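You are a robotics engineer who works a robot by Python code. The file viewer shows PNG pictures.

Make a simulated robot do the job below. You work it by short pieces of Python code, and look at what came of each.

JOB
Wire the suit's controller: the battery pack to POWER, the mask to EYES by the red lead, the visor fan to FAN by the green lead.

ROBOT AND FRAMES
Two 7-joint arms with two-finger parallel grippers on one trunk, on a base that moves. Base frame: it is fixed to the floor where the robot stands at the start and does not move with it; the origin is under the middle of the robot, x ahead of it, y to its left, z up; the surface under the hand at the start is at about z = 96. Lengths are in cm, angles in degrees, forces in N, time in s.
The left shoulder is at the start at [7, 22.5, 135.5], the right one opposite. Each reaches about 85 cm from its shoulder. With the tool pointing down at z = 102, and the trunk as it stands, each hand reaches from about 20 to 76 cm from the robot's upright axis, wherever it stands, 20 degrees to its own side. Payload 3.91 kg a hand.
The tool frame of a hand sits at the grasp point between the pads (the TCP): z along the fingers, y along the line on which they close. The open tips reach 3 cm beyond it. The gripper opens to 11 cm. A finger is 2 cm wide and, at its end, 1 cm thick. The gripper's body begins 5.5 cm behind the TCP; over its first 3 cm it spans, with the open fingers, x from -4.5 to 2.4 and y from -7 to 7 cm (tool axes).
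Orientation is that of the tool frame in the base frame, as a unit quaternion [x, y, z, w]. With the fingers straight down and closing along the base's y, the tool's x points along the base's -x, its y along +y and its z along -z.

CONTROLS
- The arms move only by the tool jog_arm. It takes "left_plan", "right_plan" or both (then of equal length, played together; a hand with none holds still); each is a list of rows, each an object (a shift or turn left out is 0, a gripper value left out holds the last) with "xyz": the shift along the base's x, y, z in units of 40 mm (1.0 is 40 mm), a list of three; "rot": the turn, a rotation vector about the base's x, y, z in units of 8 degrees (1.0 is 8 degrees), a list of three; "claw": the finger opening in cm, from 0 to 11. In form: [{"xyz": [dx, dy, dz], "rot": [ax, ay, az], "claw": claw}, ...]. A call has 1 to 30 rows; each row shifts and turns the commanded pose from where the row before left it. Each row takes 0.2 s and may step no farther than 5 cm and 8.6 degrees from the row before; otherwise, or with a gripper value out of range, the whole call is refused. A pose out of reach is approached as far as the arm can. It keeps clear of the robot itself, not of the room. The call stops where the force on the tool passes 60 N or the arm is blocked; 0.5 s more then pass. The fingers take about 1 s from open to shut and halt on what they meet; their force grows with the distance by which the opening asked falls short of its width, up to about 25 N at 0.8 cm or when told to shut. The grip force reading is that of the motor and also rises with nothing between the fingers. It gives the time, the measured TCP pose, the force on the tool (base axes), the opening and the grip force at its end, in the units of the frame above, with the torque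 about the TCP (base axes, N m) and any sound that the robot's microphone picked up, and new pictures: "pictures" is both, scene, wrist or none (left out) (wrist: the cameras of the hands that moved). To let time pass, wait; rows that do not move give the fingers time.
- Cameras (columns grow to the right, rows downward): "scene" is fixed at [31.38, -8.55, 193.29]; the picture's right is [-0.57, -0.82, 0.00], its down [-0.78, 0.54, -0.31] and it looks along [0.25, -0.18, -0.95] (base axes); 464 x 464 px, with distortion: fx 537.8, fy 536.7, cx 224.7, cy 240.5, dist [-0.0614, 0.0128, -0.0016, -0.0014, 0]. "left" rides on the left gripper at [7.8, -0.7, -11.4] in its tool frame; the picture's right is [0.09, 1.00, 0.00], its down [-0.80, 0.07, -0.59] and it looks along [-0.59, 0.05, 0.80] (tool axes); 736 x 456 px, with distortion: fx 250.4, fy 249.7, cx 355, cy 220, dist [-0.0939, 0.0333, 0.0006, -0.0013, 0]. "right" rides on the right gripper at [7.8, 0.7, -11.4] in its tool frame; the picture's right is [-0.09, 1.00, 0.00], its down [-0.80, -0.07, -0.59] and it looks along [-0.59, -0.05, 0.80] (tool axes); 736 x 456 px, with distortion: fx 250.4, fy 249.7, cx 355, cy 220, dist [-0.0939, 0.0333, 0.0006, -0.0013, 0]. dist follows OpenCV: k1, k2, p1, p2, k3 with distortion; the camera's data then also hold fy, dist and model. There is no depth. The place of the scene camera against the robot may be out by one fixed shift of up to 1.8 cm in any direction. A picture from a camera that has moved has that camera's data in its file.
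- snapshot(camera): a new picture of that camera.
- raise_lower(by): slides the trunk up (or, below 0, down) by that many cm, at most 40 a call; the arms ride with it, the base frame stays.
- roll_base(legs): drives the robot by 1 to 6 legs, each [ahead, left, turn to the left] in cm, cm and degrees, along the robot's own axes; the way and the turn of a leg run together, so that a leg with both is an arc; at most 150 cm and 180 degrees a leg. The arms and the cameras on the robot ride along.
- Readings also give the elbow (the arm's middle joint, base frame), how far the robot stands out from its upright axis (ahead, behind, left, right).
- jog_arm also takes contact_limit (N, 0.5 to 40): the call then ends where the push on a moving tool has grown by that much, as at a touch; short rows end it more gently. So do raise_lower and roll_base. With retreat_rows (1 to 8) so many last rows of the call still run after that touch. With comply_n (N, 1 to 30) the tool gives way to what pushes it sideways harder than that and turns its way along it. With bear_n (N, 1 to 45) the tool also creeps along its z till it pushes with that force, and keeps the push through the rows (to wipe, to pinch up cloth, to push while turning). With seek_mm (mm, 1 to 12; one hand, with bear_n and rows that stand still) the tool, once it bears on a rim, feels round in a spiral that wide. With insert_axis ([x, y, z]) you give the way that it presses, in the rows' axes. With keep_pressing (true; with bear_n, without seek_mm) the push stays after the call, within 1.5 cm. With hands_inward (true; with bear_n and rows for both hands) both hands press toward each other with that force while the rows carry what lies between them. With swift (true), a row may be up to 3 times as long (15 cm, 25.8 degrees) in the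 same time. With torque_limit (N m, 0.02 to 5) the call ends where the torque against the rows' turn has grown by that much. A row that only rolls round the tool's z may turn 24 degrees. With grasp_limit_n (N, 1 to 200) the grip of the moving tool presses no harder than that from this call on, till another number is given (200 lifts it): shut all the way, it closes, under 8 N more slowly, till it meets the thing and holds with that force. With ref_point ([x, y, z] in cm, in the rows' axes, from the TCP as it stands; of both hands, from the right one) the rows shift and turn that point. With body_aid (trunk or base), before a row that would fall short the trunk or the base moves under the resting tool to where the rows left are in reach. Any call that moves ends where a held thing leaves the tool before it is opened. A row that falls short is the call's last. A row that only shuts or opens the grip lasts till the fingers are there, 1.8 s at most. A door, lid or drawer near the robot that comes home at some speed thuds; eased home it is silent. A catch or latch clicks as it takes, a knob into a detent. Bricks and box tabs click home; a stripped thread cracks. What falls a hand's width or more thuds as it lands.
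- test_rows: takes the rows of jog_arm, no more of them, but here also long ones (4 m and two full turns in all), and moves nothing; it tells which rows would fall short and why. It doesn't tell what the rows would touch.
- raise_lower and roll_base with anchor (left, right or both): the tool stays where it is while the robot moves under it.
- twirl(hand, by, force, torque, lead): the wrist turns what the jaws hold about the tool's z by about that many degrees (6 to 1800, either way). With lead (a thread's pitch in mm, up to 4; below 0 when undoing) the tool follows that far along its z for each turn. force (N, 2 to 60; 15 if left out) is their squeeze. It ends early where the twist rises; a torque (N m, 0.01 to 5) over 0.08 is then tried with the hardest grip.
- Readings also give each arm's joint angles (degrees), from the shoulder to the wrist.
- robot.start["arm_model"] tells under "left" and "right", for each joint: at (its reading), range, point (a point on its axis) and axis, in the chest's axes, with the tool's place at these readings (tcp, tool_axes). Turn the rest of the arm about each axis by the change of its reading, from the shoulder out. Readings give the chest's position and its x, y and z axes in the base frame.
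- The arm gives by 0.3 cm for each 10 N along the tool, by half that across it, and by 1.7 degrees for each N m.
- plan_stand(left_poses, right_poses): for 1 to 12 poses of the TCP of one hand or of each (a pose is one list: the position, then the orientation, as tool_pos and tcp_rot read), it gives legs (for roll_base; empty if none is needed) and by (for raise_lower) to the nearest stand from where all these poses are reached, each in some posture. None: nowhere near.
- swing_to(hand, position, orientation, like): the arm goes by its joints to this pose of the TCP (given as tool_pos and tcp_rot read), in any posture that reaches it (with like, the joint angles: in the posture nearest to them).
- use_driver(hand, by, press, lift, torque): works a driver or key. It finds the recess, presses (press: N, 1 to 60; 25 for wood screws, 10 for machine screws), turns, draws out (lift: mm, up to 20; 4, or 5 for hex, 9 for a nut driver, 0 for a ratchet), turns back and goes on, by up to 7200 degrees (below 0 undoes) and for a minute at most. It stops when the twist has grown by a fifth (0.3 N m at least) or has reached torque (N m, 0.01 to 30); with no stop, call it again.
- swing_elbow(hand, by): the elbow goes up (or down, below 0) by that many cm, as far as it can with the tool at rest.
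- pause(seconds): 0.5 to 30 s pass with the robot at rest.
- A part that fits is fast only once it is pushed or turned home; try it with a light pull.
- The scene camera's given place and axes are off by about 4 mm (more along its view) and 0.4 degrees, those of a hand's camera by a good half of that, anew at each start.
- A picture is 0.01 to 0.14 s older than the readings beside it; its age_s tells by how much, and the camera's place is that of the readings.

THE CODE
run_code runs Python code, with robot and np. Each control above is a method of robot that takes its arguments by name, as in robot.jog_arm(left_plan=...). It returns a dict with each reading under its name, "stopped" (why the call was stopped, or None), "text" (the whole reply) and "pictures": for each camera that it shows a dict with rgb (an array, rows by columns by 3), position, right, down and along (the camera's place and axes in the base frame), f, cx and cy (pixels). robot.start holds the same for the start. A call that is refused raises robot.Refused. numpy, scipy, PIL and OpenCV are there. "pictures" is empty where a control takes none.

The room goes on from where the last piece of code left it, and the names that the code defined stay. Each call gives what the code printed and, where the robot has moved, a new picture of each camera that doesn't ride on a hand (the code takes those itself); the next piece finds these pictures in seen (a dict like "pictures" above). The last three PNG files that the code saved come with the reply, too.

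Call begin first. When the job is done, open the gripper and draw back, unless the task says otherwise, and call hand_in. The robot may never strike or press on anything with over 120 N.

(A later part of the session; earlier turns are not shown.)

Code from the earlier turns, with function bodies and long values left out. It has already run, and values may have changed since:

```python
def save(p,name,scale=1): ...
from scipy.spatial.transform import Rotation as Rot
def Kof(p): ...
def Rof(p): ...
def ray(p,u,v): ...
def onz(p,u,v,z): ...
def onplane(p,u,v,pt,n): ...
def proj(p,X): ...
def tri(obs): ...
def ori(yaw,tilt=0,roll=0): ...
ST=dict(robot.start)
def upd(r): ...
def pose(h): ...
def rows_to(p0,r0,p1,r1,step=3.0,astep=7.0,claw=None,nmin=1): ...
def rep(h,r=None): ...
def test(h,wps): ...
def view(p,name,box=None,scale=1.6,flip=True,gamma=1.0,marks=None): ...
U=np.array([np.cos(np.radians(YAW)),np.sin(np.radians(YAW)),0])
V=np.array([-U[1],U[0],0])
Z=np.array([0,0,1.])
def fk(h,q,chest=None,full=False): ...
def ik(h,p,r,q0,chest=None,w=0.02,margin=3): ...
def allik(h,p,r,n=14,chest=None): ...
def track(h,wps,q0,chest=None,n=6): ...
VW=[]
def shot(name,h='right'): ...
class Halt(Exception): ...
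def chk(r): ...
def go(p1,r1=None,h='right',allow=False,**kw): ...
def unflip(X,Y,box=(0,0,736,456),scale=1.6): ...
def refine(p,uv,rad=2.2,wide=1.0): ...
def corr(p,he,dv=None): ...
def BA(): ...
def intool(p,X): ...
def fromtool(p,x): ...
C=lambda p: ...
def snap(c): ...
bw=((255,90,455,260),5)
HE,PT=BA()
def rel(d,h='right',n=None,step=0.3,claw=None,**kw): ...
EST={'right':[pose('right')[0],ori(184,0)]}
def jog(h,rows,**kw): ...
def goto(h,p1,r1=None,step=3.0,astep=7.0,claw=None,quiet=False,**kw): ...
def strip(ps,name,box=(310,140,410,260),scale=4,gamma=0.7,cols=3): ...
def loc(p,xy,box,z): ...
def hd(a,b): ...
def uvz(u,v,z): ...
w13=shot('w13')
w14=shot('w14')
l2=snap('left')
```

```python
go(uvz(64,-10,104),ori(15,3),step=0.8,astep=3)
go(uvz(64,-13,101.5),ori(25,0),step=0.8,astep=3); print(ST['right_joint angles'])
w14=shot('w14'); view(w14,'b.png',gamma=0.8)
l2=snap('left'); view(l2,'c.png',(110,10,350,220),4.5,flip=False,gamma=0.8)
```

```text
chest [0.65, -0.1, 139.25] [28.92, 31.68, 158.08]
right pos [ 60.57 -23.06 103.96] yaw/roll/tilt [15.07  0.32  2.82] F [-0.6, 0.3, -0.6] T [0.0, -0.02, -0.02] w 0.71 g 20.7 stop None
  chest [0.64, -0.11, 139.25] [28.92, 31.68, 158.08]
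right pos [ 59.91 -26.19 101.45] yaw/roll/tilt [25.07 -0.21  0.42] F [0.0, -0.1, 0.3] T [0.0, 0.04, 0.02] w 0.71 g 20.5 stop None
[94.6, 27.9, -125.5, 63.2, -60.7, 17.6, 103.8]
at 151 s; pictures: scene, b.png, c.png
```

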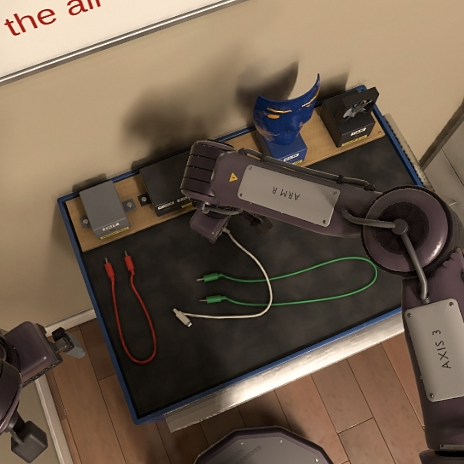

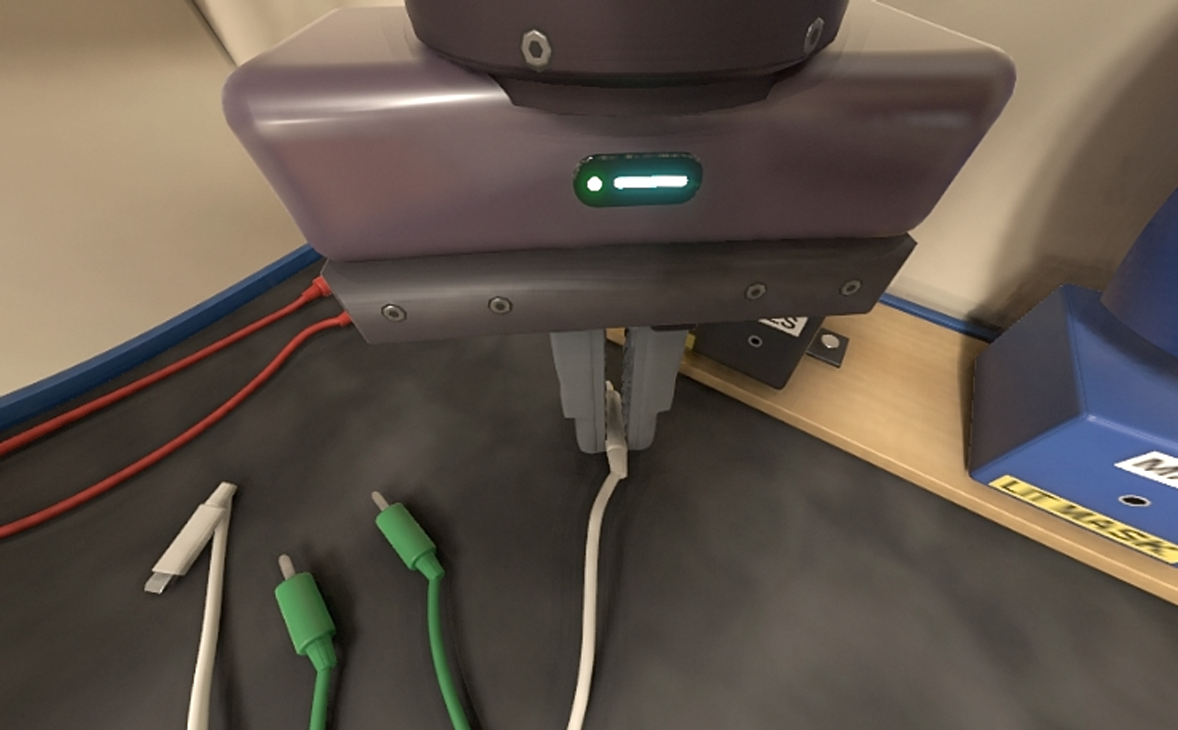

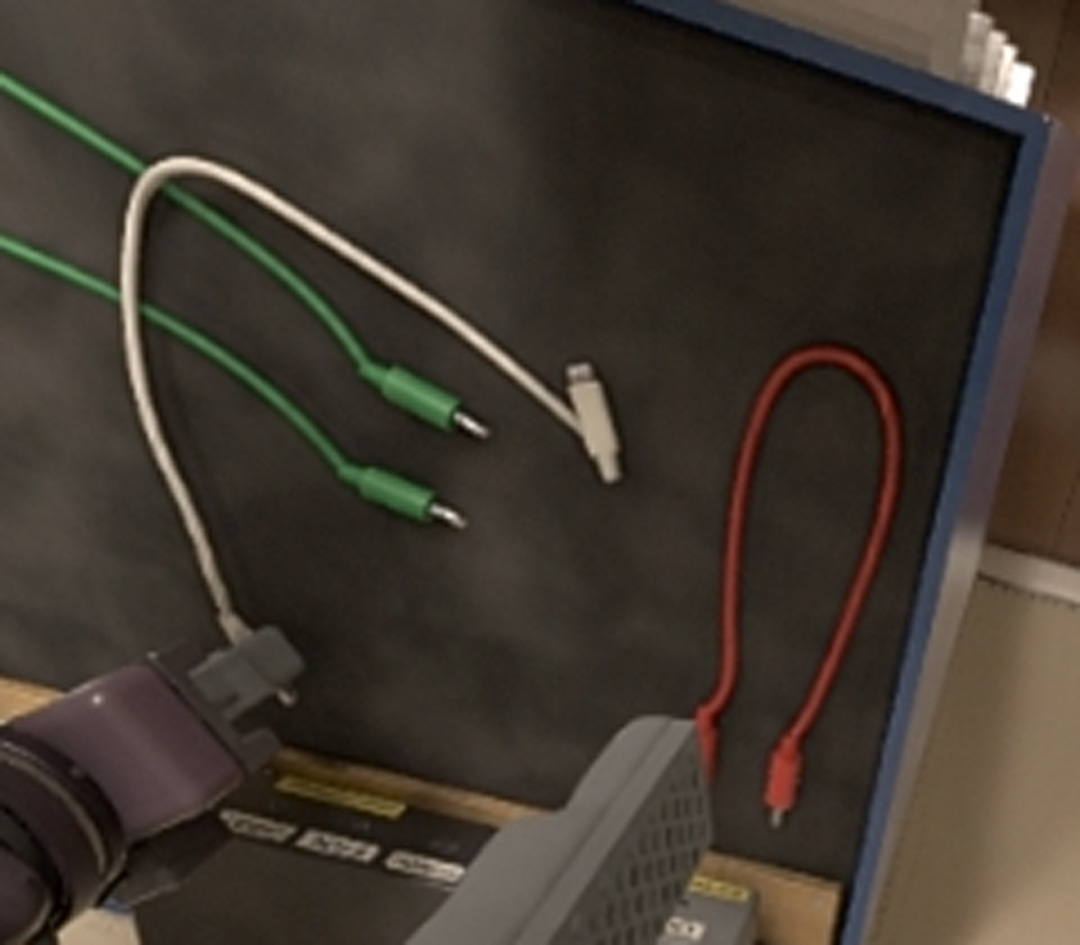

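```python
go(uvz(64,-12,101),ori(5,0),step=0.8,astep=3)
r=go(uvz(64,-12,99.2),step=0.25,contact_limit=3,allow=True)
jog('right',[{'claw':1.6},]); jog('right',[{'claw':4},{'claw':4}]); rep('right')
ps=[shot('x')]
jog('right',rel(Z*4,step=1.0))
w15=shot('w15'); view(w15,'a.png',(255,90,455,260),5,gamma=0.8)
l2=snap('left'); view(l2,'c.png',(110,10,350,220),4.5,flip=False,gamma=0.8)
```

```text
chest [0.63, -0.11, 139.25] [28.92, 31.68, 158.08]
right pos [ 60.1  -25.04 100.93] yaw/roll/tilt [ 5.16  0.01 -0.23] F [0.3, -0.8, -0.1] T [-0.03, -0.02, 0.01] w 0.71 g 20.3 stop None
  chest [0.64, -0.1, 139.25] [28.92, 31.68, 158.08]
right pos [ 60.21 -24.97  99.28] yaw/roll/tilt [ 5.16 -0.1  -0.23] F [-0.6, 0.0, -0.5] T [-0.01, -0.02, 0.01] w 0.71 g 20.4 stop None
  chest [0.64, -0.1, 139.25] [28.92, 31.68, 158.08]
  chest [0.63, -0.11, 139.25] [28.92, 31.68, 158.08]
right pos [ 60.19 -25.    99.27] yaw/roll/tilt [ 5.16  0.02 -0.34] F [-0.2, 0.0, 0.3] T [-0.01, -0.02, 0.04] w 3.98 g 0.1 stop None
  chest [0.63, -0.09, 139.25] [28.92, 31.68, 158.08]
at 157 s; pictures: scene, a.png, c.png
```

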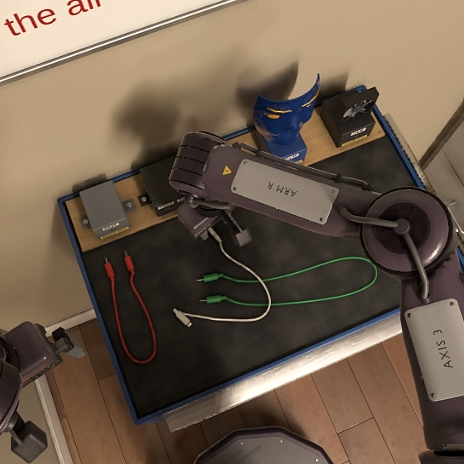

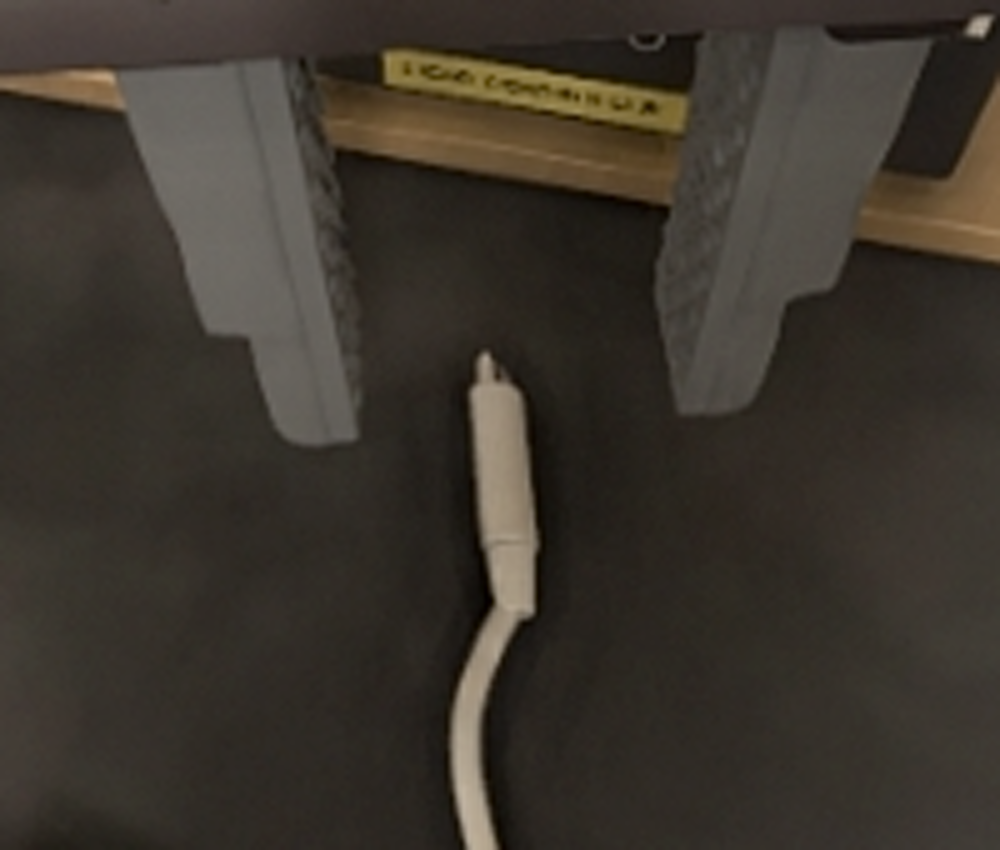

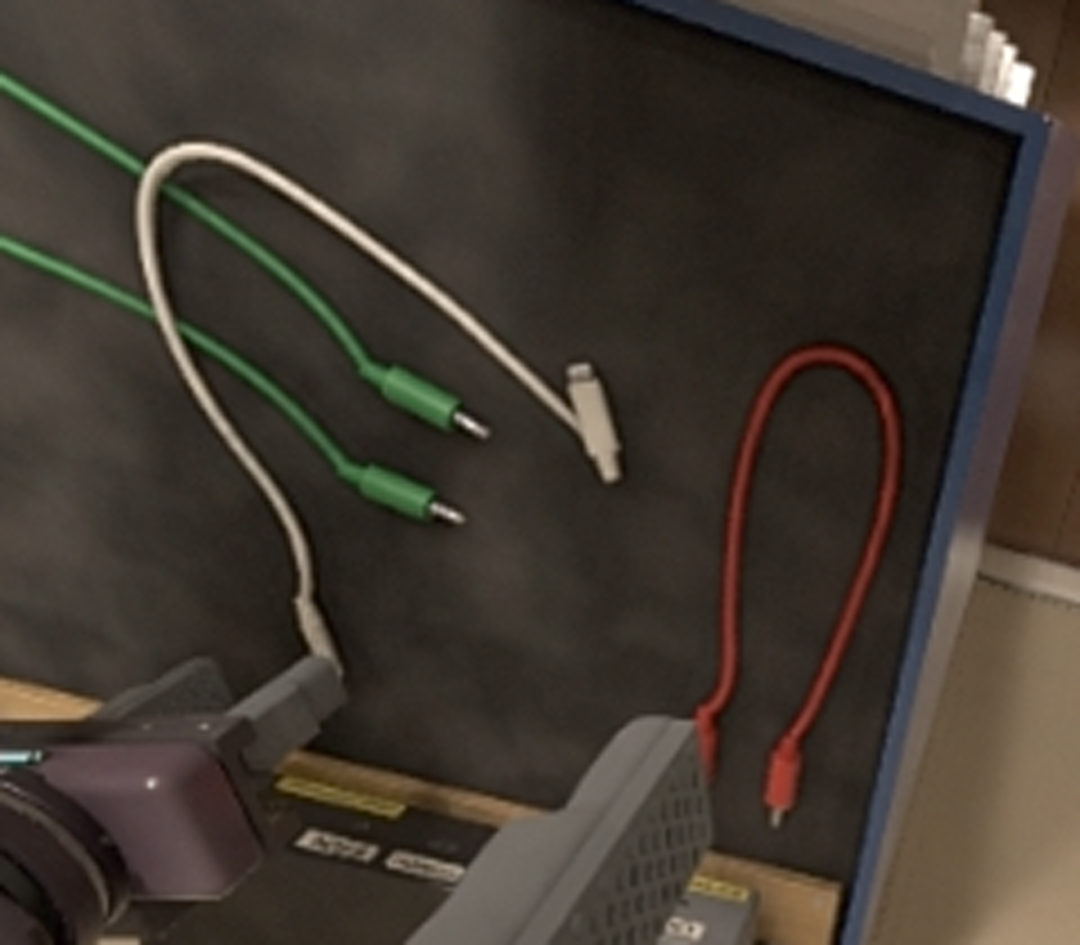

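```python
def chk(r):
    ex=[l for l in r['text'].split('\n') if ':' not in l or 'sound' in l or 'heard' in l or 'short' in l or 'lean' in l]
    if ex: print('  NOTE',ex)
    if ST['chest position'][2]<137.5: print('  chest LOW',ST['chest position'],ST['left_elbow'])
def tip(Ac,ya,sgn,arc=((0.3,0.1),(0.2,0.15),(0.2,0.1),(0.2,0.02),(0.25,-0.05),(0.25,-0.1),(0.15,-0.15)),w=2.6,z0=99.58):
    yd=ori(ya).apply([0,1,0])*sgn
    st=Ac+yd*(w/2-0.36-0.3)
    go([st[0],st[1],101.2],ori(ya),claw=w,quiet=True); jog('right',[{'claw':w}])
    go([st[0],st[1],z0],step=0.4,contact_limit=4)
    ps=[shot('x')]
    for d in arc:
        r=jog('right',rel(yd*d[0]+Z*d[1],n=2),contact_limit=5); rep('right'); ps.append(shot('x'))
        if r['stopped']: break
    return ps
Af=loc(w15,(495,385),bw,97.1);Ab=loc(w15,(510,542),bw,97.1)
print(Af,Ab,hd(Af,Ab)); Ac=(Af+Ab)/2; ya=hd(Af,Ab)
ps=tip(Ac-ori(ya).apply([0,1,0])*0.05,ya,+1)
jog('right',rel(Z*1.5,n=8)); ps.append(shot('x'))
strip(ps,'a.png',box=(300,140,410,260),cols=3,scale=3.3)
```

```text
[ 61.22 -24.61  97.1 ] [ 58.62 -24.84  97.1 ] 5.2093881845778895
right pos [ 59.85 -24.16  99.54] yaw/roll/tilt [5.27 0.22 0.13] F [0.2, -0.2, 0.4] T [0.0, 0.03, -0.04] w 2.62 g 0.0 stop None
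right pos [ 59.93 -23.76  99.65] yaw/roll/tilt [5.27 0.22 0.13] F [-0.2, 0.1, -0.9] T [0.01, 0.01, -0.02] w 2.62 g 0.0 stop None
right pos [ 59.89 -23.73  99.93] yaw/roll/tilt [5.27 0.22 0.13] F [0.8, 0.1, -0.1] T [-0.01, -0.01, 0.01] w 2.62 g 0.0 stop None
right pos [ 59.8  -23.47 100.02] yaw/roll/tilt [5.27 0.22 0.13] F [-0.4, 0.9, -0.3] T [0.03, -0.01, -0.02] w 2.62 g 0.0 stop None
right pos [ 59.76 -23.31  99.93] yaw/roll/tilt [5.27 0.22 0.13] F [-0.1, 0.1, 0.1] T [0.0, 0.02, 0.0] w 2.62 g 0.1 stop None
right pos [ 59.75 -23.13  99.99] yaw/roll/tilt [5.27 0.22 0.13] F [0.4, 0.5, 1.0] T [-0.01, -0.05, -0.02] w 2.62 g 0.1 stop None
right pos [ 59.62 -22.96  99.81] yaw/roll/tilt [5.27 0.22 0.13] F [0.0, -0.4, 0.8] T [-0.03, 0.0, -0.01] w 2.62 g 0.1 stop None
right pos [ 59.66 -22.73  99.78] yaw/roll/tilt [5.27 0.22 0.24] F [0.0, 0.0, 2.9] T [-0.03, -0.03, 0.0] w 2.62 g 0.0 stop None
at 169 s; pictures: scene, a.png
```

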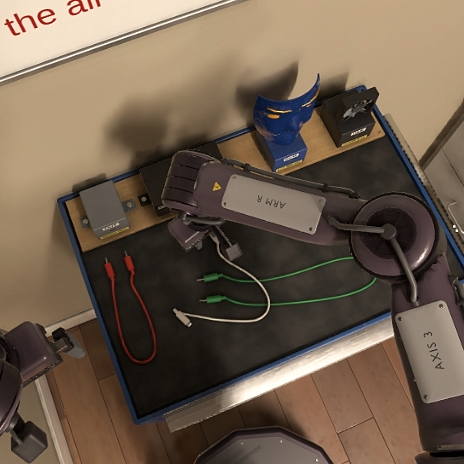

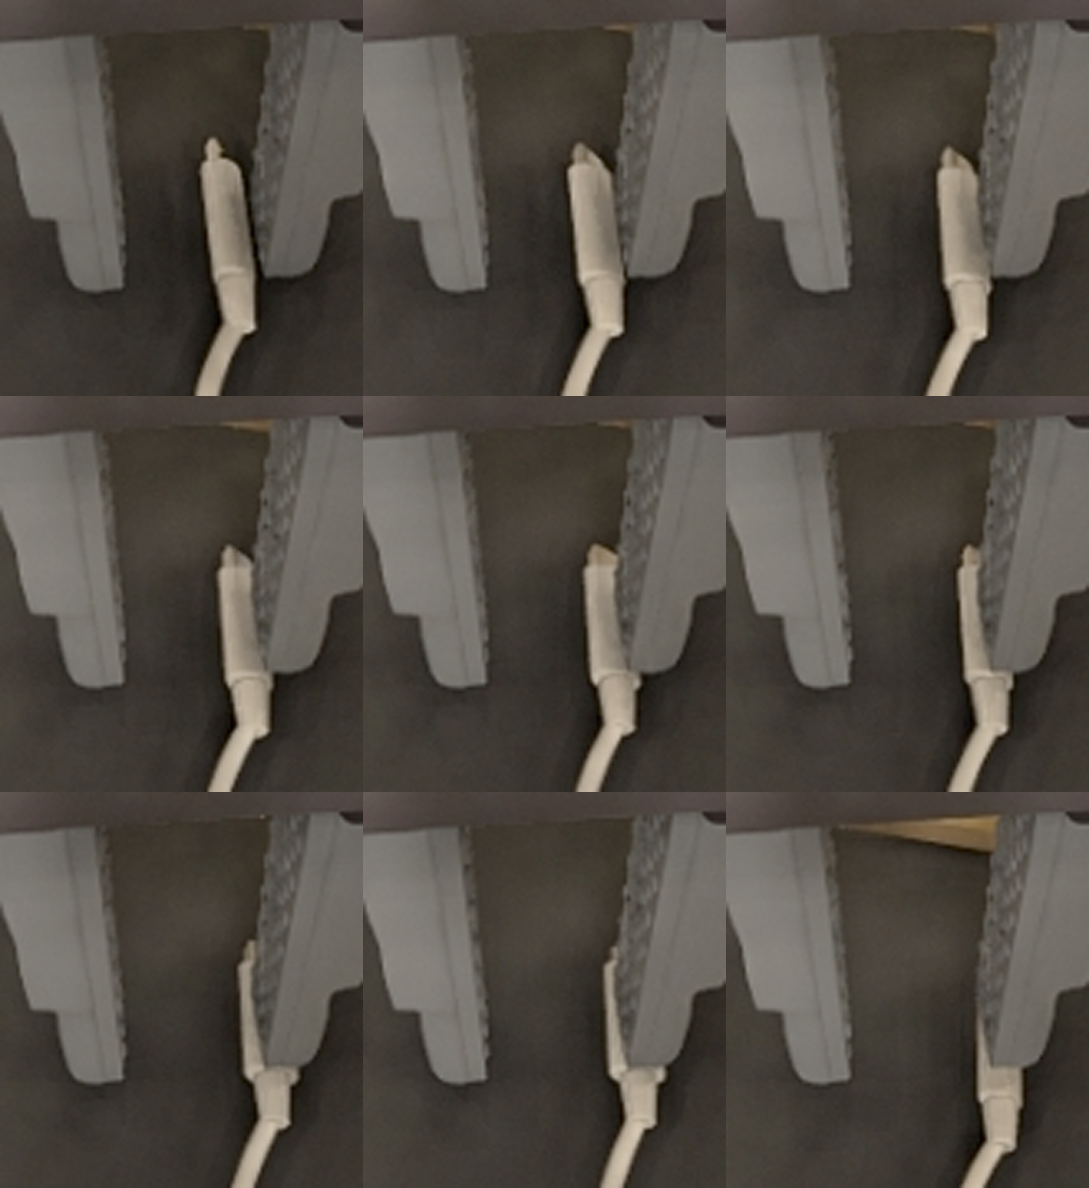

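```python
go([60,-24.3,102.5],claw=6); upd(robot.pause(seconds=1.5))
w16=shot('w16'); view(w16,'a.png',(295,110,425,240),7,gamma=0.8)
go([58,-24.5,103],ori(5,35))
w17=shot('w17'); view(w17,'b.png',(295,110,425,240),7,gamma=0.8)
```

```text
right pos [ 59.95 -24.19 102.31] yaw/roll/tilt [ 5.27 -0.1  -0.23] F [0.0, 0.2, -0.2] T [0.0, 0.02, -0.01] w 6.0 g 0.0 stop None
right pos [ 57.7  -24.63 103.07] yaw/roll/tilt [ 4.79 -0.06 34.94] F [-0.3, 0.1, -0.4] T [-0.03, -0.03, 0.05] w 6.0 g 0.0 stop None
at 173 s; pictures: scene, a.png, b.png
```

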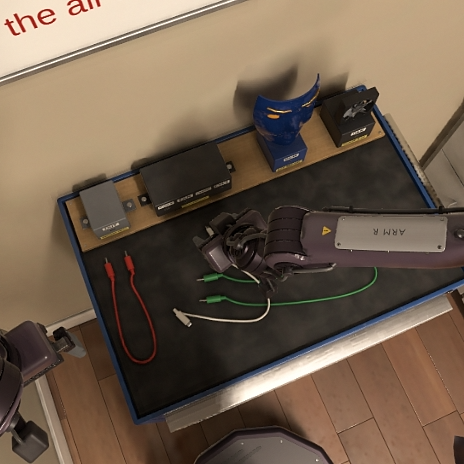

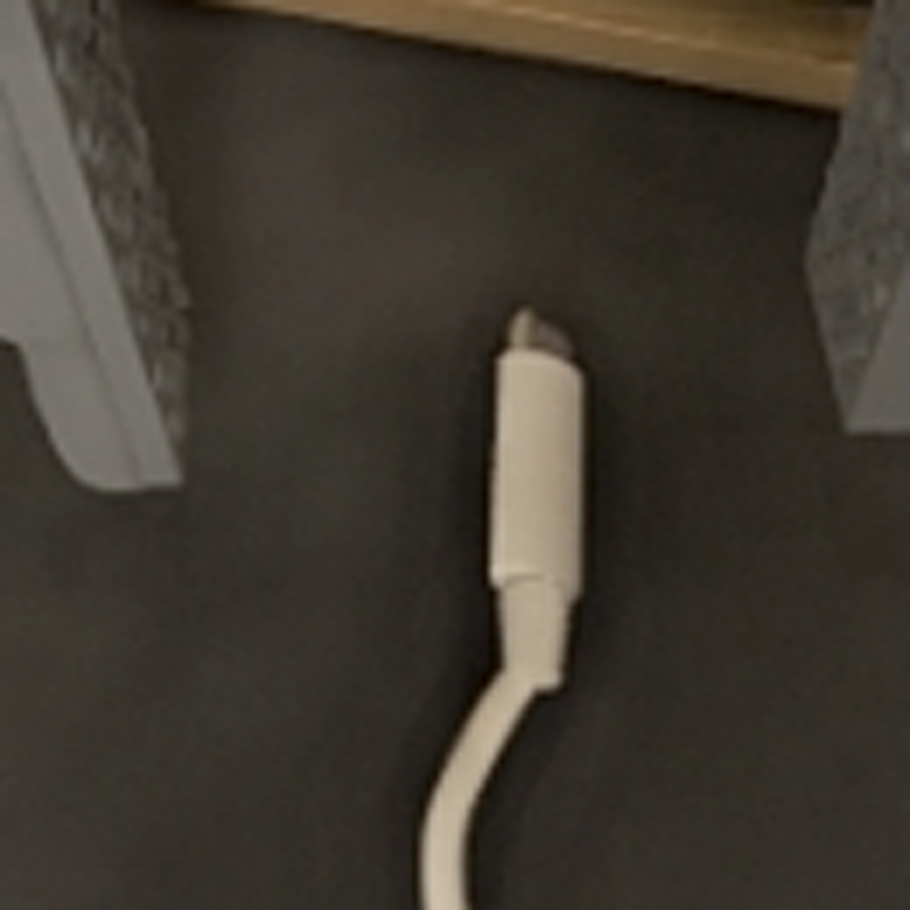

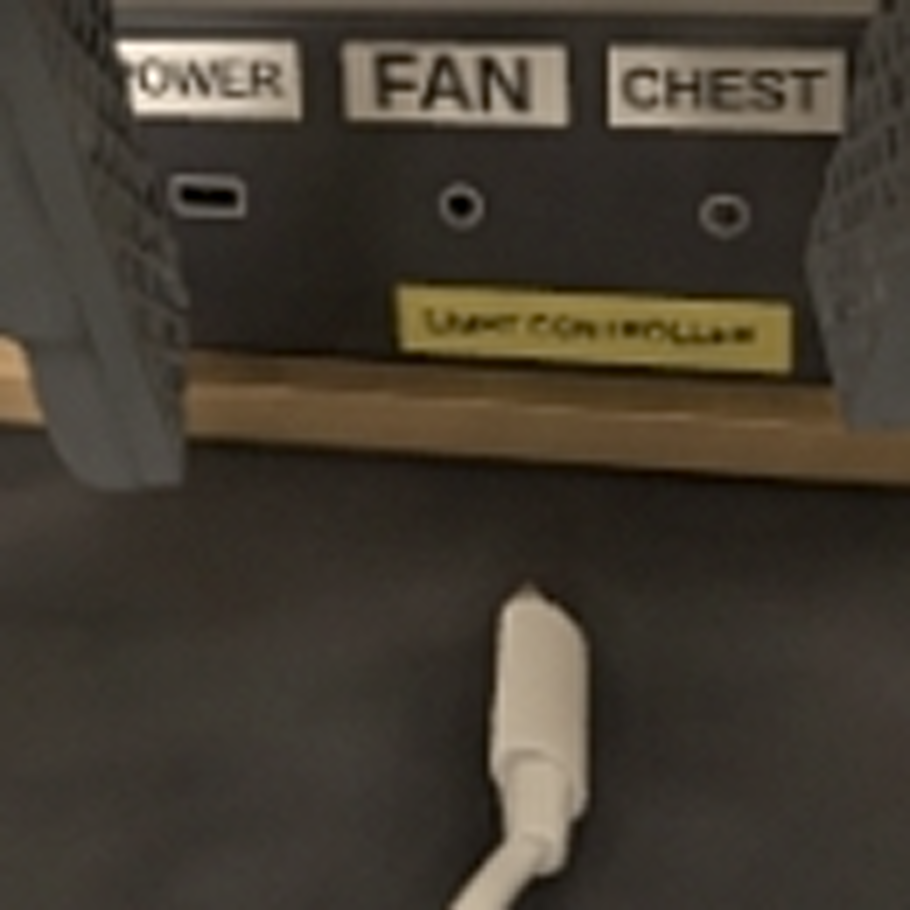

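```python
b7x=((295,110,425,240),7)
Af=loc(w16,(540,362),b7x,96.75);Ab=loc(w16,(537,585),b7x,96.75)
print(Af,Ab,hd(Af,Ab)); Ac=(Af+Ab)/2; ya=hd(Af,Ab)
yd=ori(ya).apply([0,1,0]); w=2.6
st=Ac+yd*(w/2-0.55)
go([st[0],st[1],102],ori(ya),claw=w)
go([st[0],st[1],100.0],step=0.4,contact_limit=4)
ps=[shot('x')]
for d in [(0.35,0),(0.3,-0.1),(0.25,-0.2)]:
    r=jog('right',rel(yd*d[0]+Z*d[1],n=3),contact_limit=5); rep('right'); ps.append(shot('x'))
    if r['stopped']: break
upd(robot.pause(seconds=10)); ps.append(shot('x'))
jog('right',rel(Z*1.0,n=15)); jog('right',rel(Z*0.8-yd*0.9,n=3)); ps.append(shot('x'))
strip(ps,'a.png',box=(300,130,410,250),cols=3,scale=3.5)
```

```text
[ 61.2  -24.59  96.75] [ 58.59 -24.53  96.75] -1.4480972866540391
right pos [ 59.84 -23.75 101.89] yaw/roll/tilt [-1.49 -0.23 -0.23] F [-0.2, -0.3, 0.2] T [0.0, 0.03, -0.02] w 2.59 g 0.1 stop None
right pos [ 59.86 -23.77 100.08] yaw/roll/tilt [-1.49 -0.23 -0.11] F [0.0, -0.2, -0.3] T [-0.02, 0.01, 0.0] w 2.59 g 0.1 stop None
right pos [ 59.98 -23.47 100.13] yaw/roll/tilt [-1.49 -0.23 -0.11] F [-0.7, 0.8, 0.3] T [-0.02, -0.01, 0.0] w 2.59 g 0.0 stop None
right pos [ 59.93 -23.23  99.9 ] yaw/roll/tilt [-1.49 -0.23 -0.11] F [-1.4, -0.7, -0.1] T [0.04, 0.0, 0.01] w 2.59 g 0.1 stop None
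right pos [ 59.98 -22.73  99.68] yaw/roll/tilt [-1.49 -0.23  0.  ] F [0.9, 1.0, 2.1] T [-0.02, -0.04, 0.0] w 2.58 g 0.1 stop None
at 193 s; pictures: scene, a.png
```

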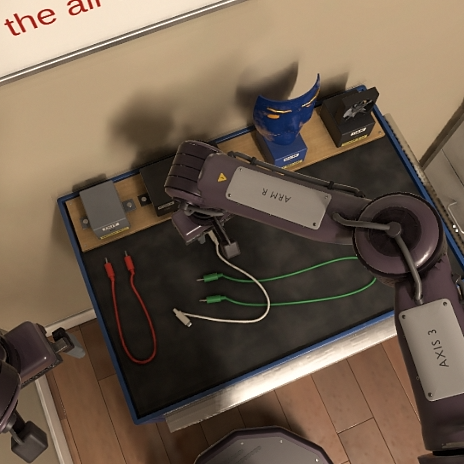

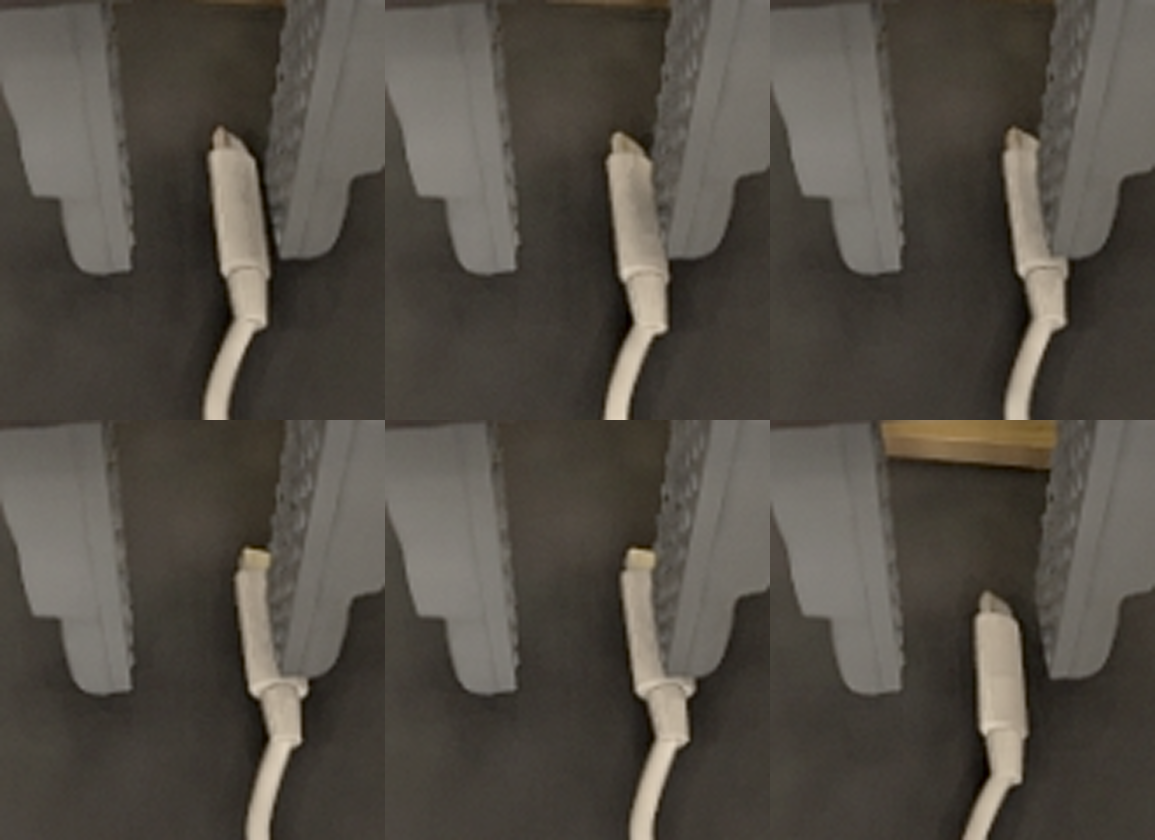

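```python
go([57,-21,106],ori(20,0))
go([51,-13,105],ori(110,0))
go([49,-11.6,102.5],ori(200,0),claw=3.5); print(ST['right_joint angles'])
w18=shot('w18'); view(w18,'a.png',(295,110,425,240),7,gamma=0.8)
```

```text
right pos [ 57.17 -20.97 106.02] yaw/roll/tilt [20.15 -0.25  0.07] F [-0.6, 0.7, 0.0] T [0.02, 0.0, -0.01] w 2.59 g 0.0 stop None
right pos [ 50.95 -12.92 105.06] yaw/roll/tilt [109.95  -0.06   0.32] F [0.2, -0.1, -0.5] T [0.0, 0.02, 0.01] w 2.59 g 0.1 stop None
right pos [ 49.03 -11.68 102.55] yaw/roll/tilt [-160.19   -0.02    0.11] F [0.1, 0.3, -0.3] T [0.0, 0.01, -0.02] w 3.5 g 0.0 stop None
[103.1, 21.7, -127.6, 93.7, -56.7, 9.9, -38.9]
at 200 s; pictures: scene, a.png
```

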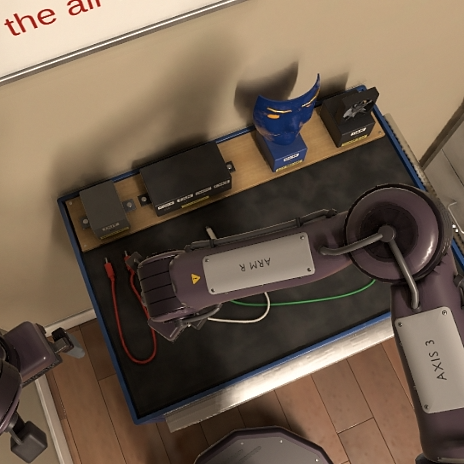

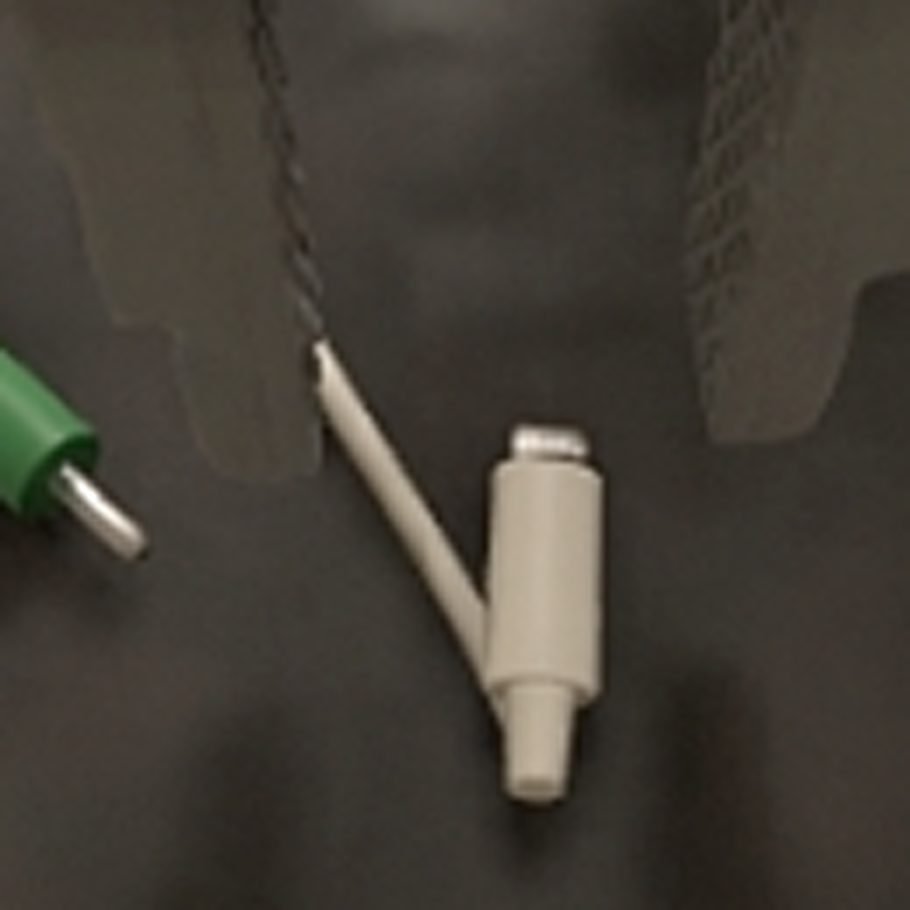

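```python
Bf=loc(w18,(548,462),b7x,96.65);Bb=loc(w18,(544,678),b7x,96.65);Br=loc(w18,(536,786),b7x,96.35)
print(Bf,Bb,Br,hd(Bf,Bb),np.linalg.norm(Bf-Bb)); Bc=(Bf+Bb)/2; yb=hd(Bf,Bb)%360
go([Bc[0],Bc[1],100.6],ori(yb),claw=1.7); jog('right',[{'claw':1.7}])
go([Bc[0],Bc[1],99.45],step=0.25,contact_limit=3,allow=True)
jog('right',[{'claw':1.35}])
ps=[shot('x')]
p,q=EST['right']; piv=np.array([Br[0],Br[1],p[2]]); rows=[]; pp=p.copy()
for i in range(1,19):
    pn=piv+Rot.from_euler('z',-5*i,degrees=True).apply(p-piv)
    rows.append({'xyz':list((pn-pp)/4),'rot':[0,0,-5/8]}); pp=pn
jog('right',rows); rep('right'); ps.append(shot('x'))
strip(ps,'a.png',box=(300,130,420,260),scale=5)
```

```text
[ 48.51 -11.07  96.65] [ 50.88 -10.53  96.65] [ 51.88 -10.36  96.35] -167.16303783980902 2.430668698728198
right pos [ 49.84 -10.9  100.6 ] yaw/roll/tilt [-167.03    0.01   -0.11] F [0.1, 0.0, -0.1] T [0.0, 0.02, -0.02] w 1.66 g 0.1 stop None
right pos [ 49.66 -10.72  99.51] yaw/roll/tilt [-167.03    0.     -0.  ] F [-0.1, 0.0, 0.3] T [0.0, 0.02, 0.01] w 1.66 g 0.0 stop None
right pos [51.52 -8.12 99.51] yaw/roll/tilt [102.91   0.16   0.02] F [-0.3, 0.5, -0.6] T [-0.03, 0.01, -0.02] w 1.36 g 0.0 stop None
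at 209 s; pictures: scene, a.png
```

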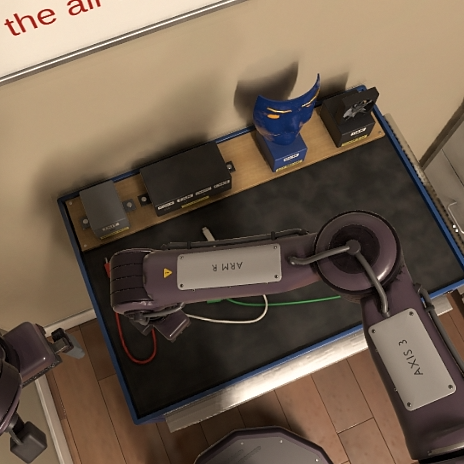

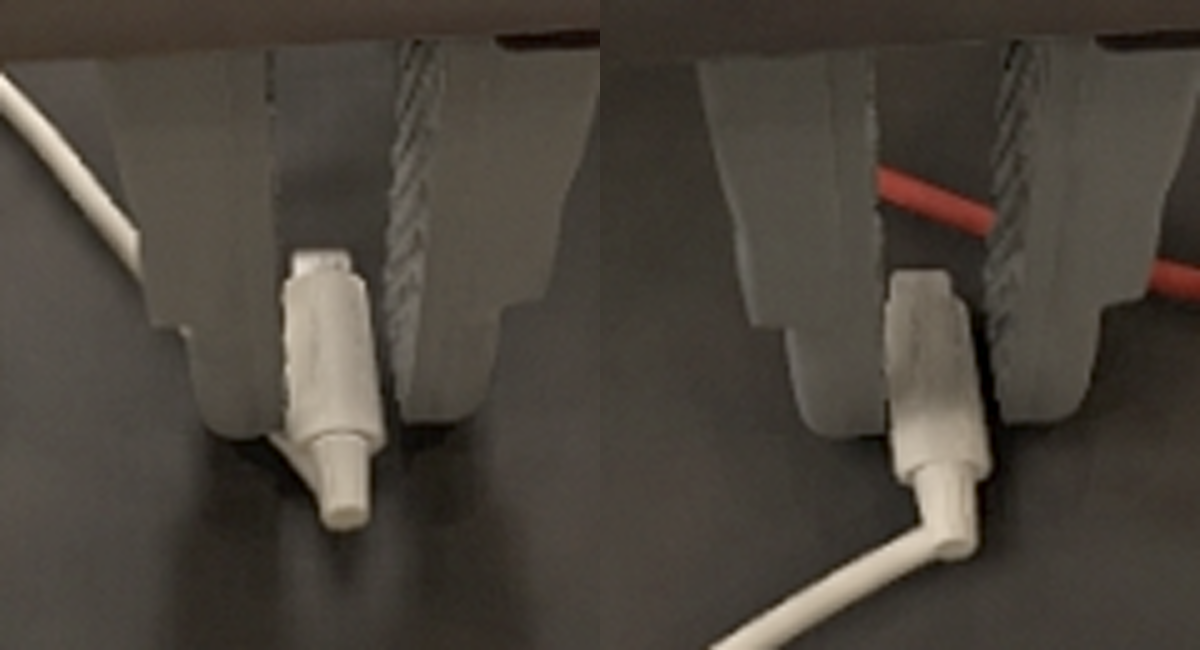

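```python
p,q=EST['right']
jog('right',[{'claw':2.0}])
go(p+Z*1.5+[0.1,-0.6,0],ori(105,8),claw=2.4,step=0.5)
w19=shot('w19'); bq=((310,130,410,240),8); view(w19,'a.png',*bq,gamma=0.7)
```

```text
right pos [ 51.65  -8.79 101.02] yaw/roll/tilt [104.75   0.04   7.94] F [0.0, 0.1, -0.3] T [0.01, 0.01, 0.01] w 2.37 g 0.0 stop None
at 210 s; pictures: scene, a.png
```

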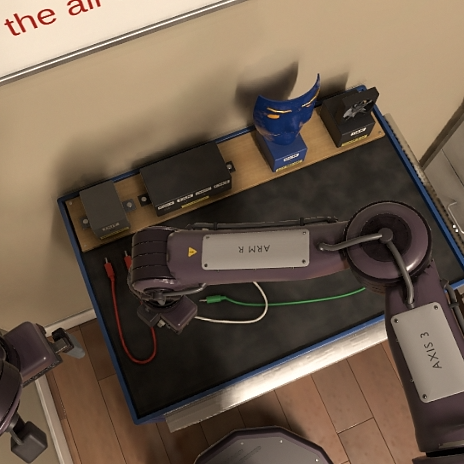

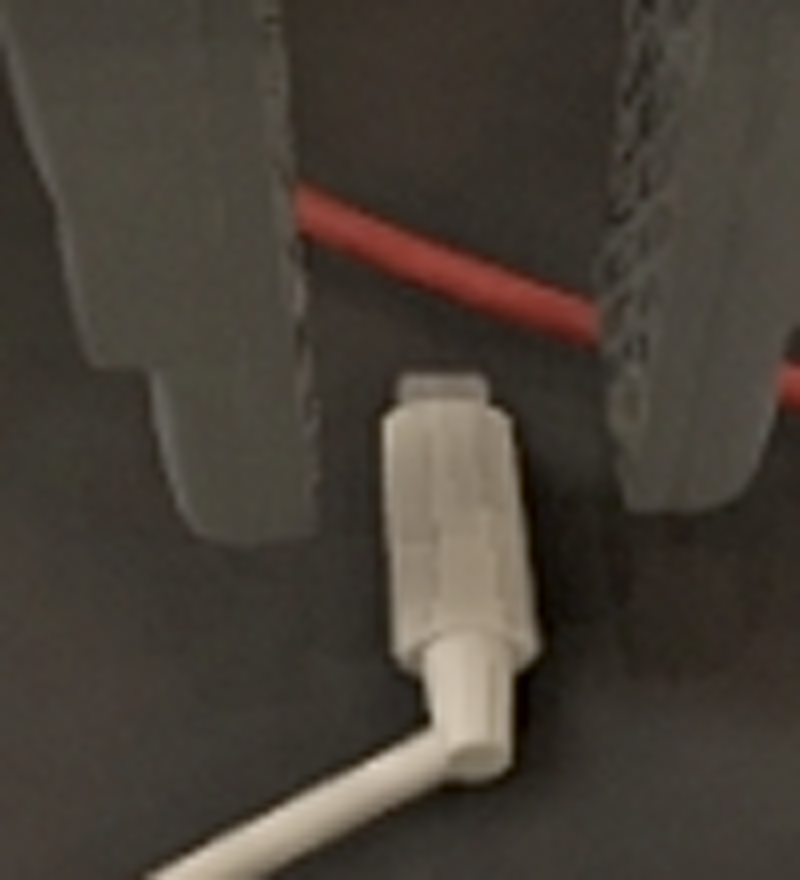

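```python
def dirv(y): return np.array([np.cos(np.radians(y)),np.sin(np.radians(y)),0])
Bf=loc(w19,(445,401),bq,96.68);Bb=loc(w19,(465,630),bq,96.68);Bt=loc(w19,(442,374),bq,96.45)
yb=hd(Bf,Bb); print(Bf,Bb,Bt,yb,np.linalg.norm(Bf-Bb),np.linalg.norm((Bt-Bf)[:2]))
def descend(xy,rot,ztouch,w):
    go([xy[0],xy[1],ztouch+1.2],rot,claw=w,step=0.6,quiet=True); jog('right',[{'claw':w}])
    go([xy[0],xy[1],ztouch+0.35],rot,step=0.25,contact_limit=3,quiet=True)
    r=jog('right',rel(-Z*0.6,n=12),contact_limit=2); rep('right')
    return r
t=Bf-1.9*dirv(yb)
descend(t,ori(yb,8),99.11,1.9)
ps=[shot('x')]
jog('right',[{'claw':0},{'claw':0},{'claw':0}],grasp_limit_n=200); rep('right')
g1=shot('g1'); ps.append(g1)
jog('right',rel(Z*1.5,n=5)); rep('right'); g2=shot('g2'); ps.append(g2)
strip(ps,'a.png',box=(320,150,400,240),scale=5)
```

```text
[51.09 -7.33 96.68] [51.66 -9.67 96.68] [50.98 -6.85 96.45] 103.62996776469683 2.409846707091096 0.4941326461064123
right pos [51.59 -9.13 99.06] yaw/roll/tilt [103.6    0.12   7.94] F [-0.8, 0.1, -0.2] T [0.02, 0.02, 0.0] w 1.92 g 0.1 stop stopped in row 10 (right hand): the force on the tool changed by as much as was asked; the commanded pose now lies on the row's line, as far along as the tool got
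right pos [51.64 -9.09 99.09] yaw/roll/tilt [103.7    0.18   8.03] F [-0.3, -0.4, -0.9] T [0.04, 0.0, -0.01] w 1.03 g 24.9 stop None
right pos [ 51.48  -9.2  100.58] yaw/roll/tilt [103.69   0.02   8.01] F [-0.2, 0.2, 0.2] T [-0.03, 0.02, 0.0] w 1.03 g 25.2 stop None
at 218 s; pictures: scene, a.png
```

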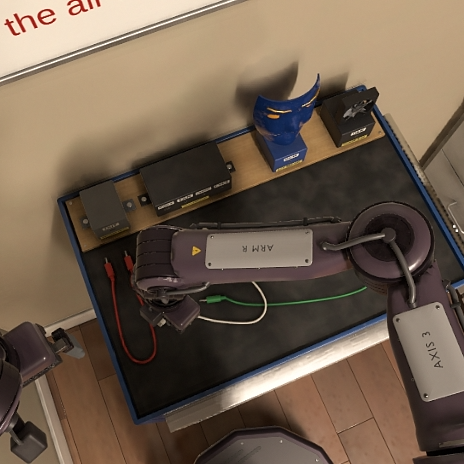

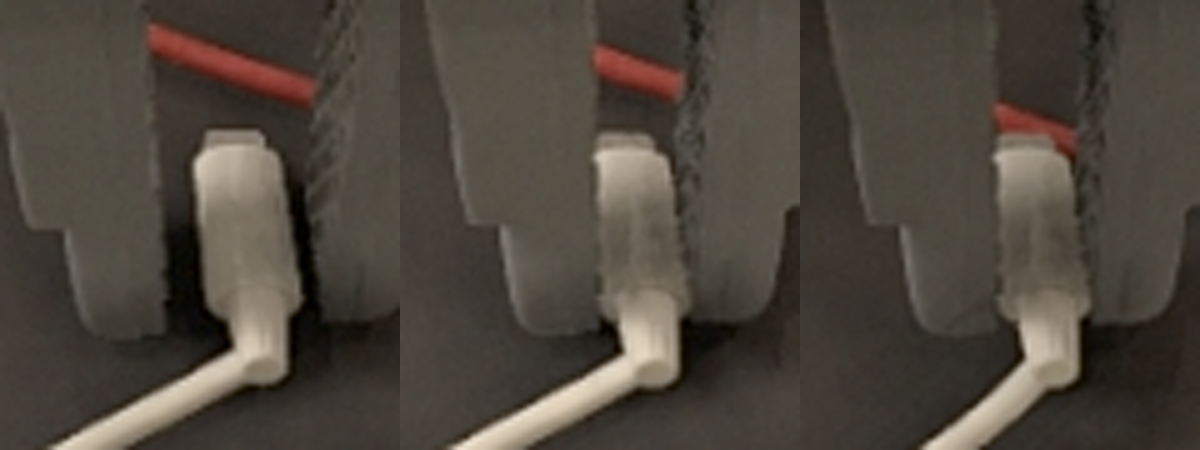

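```python
good=[p for p in VW[11:]]
cp=np.mean([intool(p,p['position']) for p in good],0)
Rm=np.mean([Rof(p)@p['tcp'][1].as_matrix() for p in good],0)
print(cp,np.std([intool(p,p['position']) for p in good],0),Rm)
CT=corr(dict(g1,position=cp,right=Rm[0],down=Rm[1],along=Rm[2]),HE)   # camera in the tool frame
def camat(p,r):
    q=dict(CT); q['position']=p+r.apply(CT['position'])
    for k in('right','down','along'): q[k]=r.apply(CT[k])
    return q
bs=((320,150,400,240),5)
cg=camat(np.array([0,0,3.11]),ori(0,8))
Tt=onz(cg,*unflip(224,134,*bs),0.46); Tf=onz(cg,*unflip(228,149,*bs),0.70)
print('tip top',Tt,'body front top',Tf)
TIP=np.array([Tt[0],0,0.35-3.11]); print(TIP)
go([52,-9.5,107],step=1.2)
go(uvz(58,-4,108),ori(40,8),step=1.2,astep=5)
go(uvz(63,-5.3,104),ori(-12,8),step=1.2,astep=5); print(ST['right_joint angles'])
i1=shot('i1'); view(i1,'a.png',gamma=0.8)
```

```text
[  7.76   0.68 -11.36] [0.1  0.12 0.08] [[-0.09  1.    0.  ]
 [-0.8  -0.07 -0.59]
 [-0.59 -0.05  0.8 ]]
tip top [ 2.32 -0.01  0.46] body front top [ 1.82 -0.02  0.7 ]
[ 2.32  0.   -2.76]
right pos [ 52.    -9.59 106.96] yaw/roll/tilt [103.7    0.2    7.87] F [0.4, -0.1, 0.7] T [-0.02, 0.0, 0.01] w 1.03 g 24.2 stop None
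right pos [ 55.75 -15.94 107.9 ] yaw/roll/tilt [39.83 -0.21  7.97] F [0.0, 0.9, 0.0] T [0.03, 0.02, 0.0] w 1.03 g 24.8 stop None
right pos [ 60.31 -18.37 104.24] yaw/roll/tilt [-11.86  -0.11   7.85] F [-0.1, -0.5, -0.8] T [0.04, 0.0, 0.01] w 1.03 g 24.8 stop None
[83.4, 28.0, -96.1, 67.7, -74.2, -8.4, 141.3]
at 226 s; pictures: scene, a.png
```

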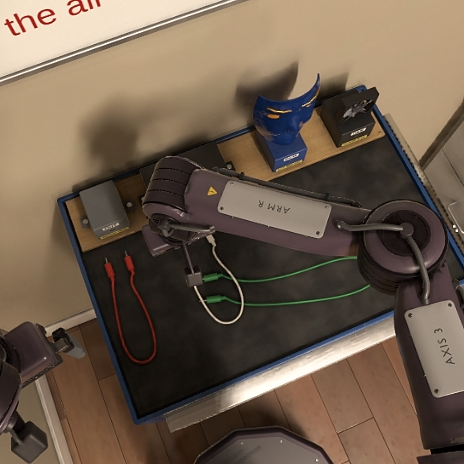

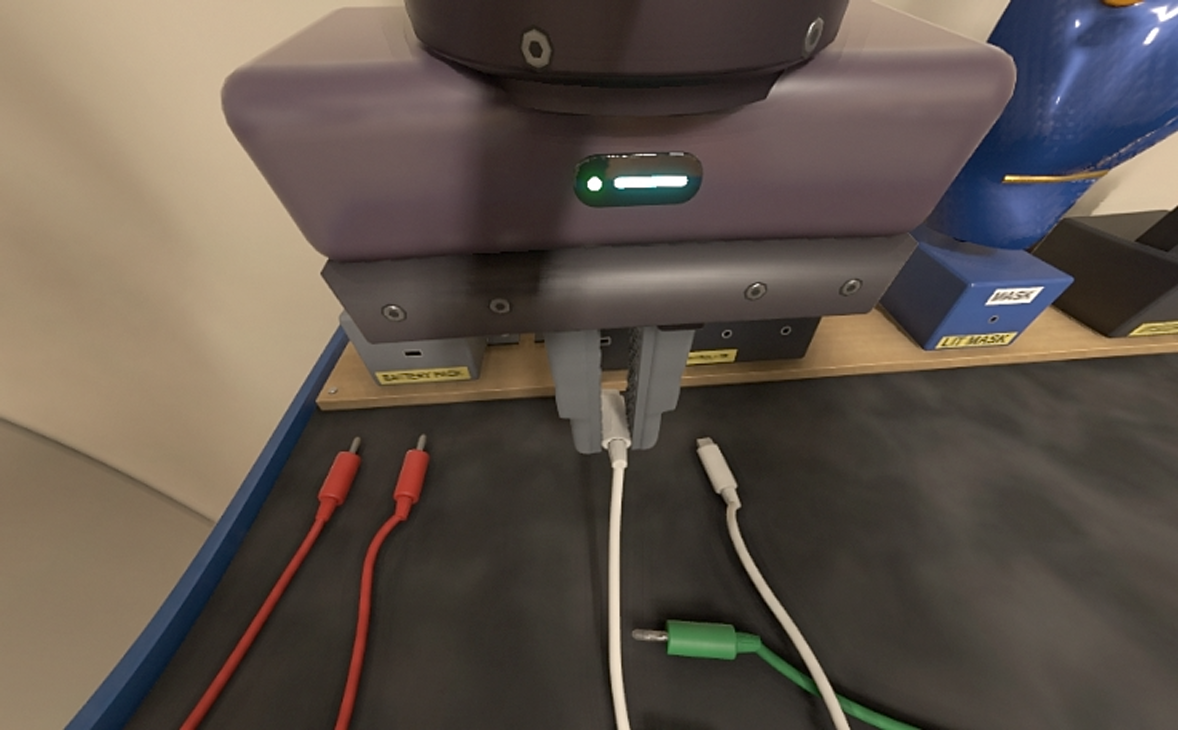

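```python
view(i1,'b.png',(260,110,330,200),9,gamma=0.8)
def tcp_for(sock,gap,tipv):  # tipv: (forward, left, up) from the TCP at yaw -12
    return PT[sock]-U*(gap+tipv[0])-V*tipv[1]-Z*tipv[2]
go(tcp_for('POWER',1.2,TIP),ori(-12,8),step=0.8); print(ST['right_joint angles'],ST['chest position'])
i2=shot('i2'); bi=((250,190,400,270),7.5)
view(i2,'a.png',*bi,gamma=0.6,marks=proj(C(i2),[PT[k] for k in('POWER','FANc','CHEST','EYES','OUT')]))
```

```text
right pos [ 64.7  -19.13 102.14] yaw/roll/tilt [-11.87  -0.22   7.87] F [-0.1, 0.3, -0.1] T [-0.04, 0.01, -0.01] w 1.03 g 24.7 stop None
[82.5, 20.0, -97.9, 49.6, -71.5, -4.2, 132.0] [0.77, -0.13, 138.86]
at 227 s; pictures: scene, b.png, a.png
```

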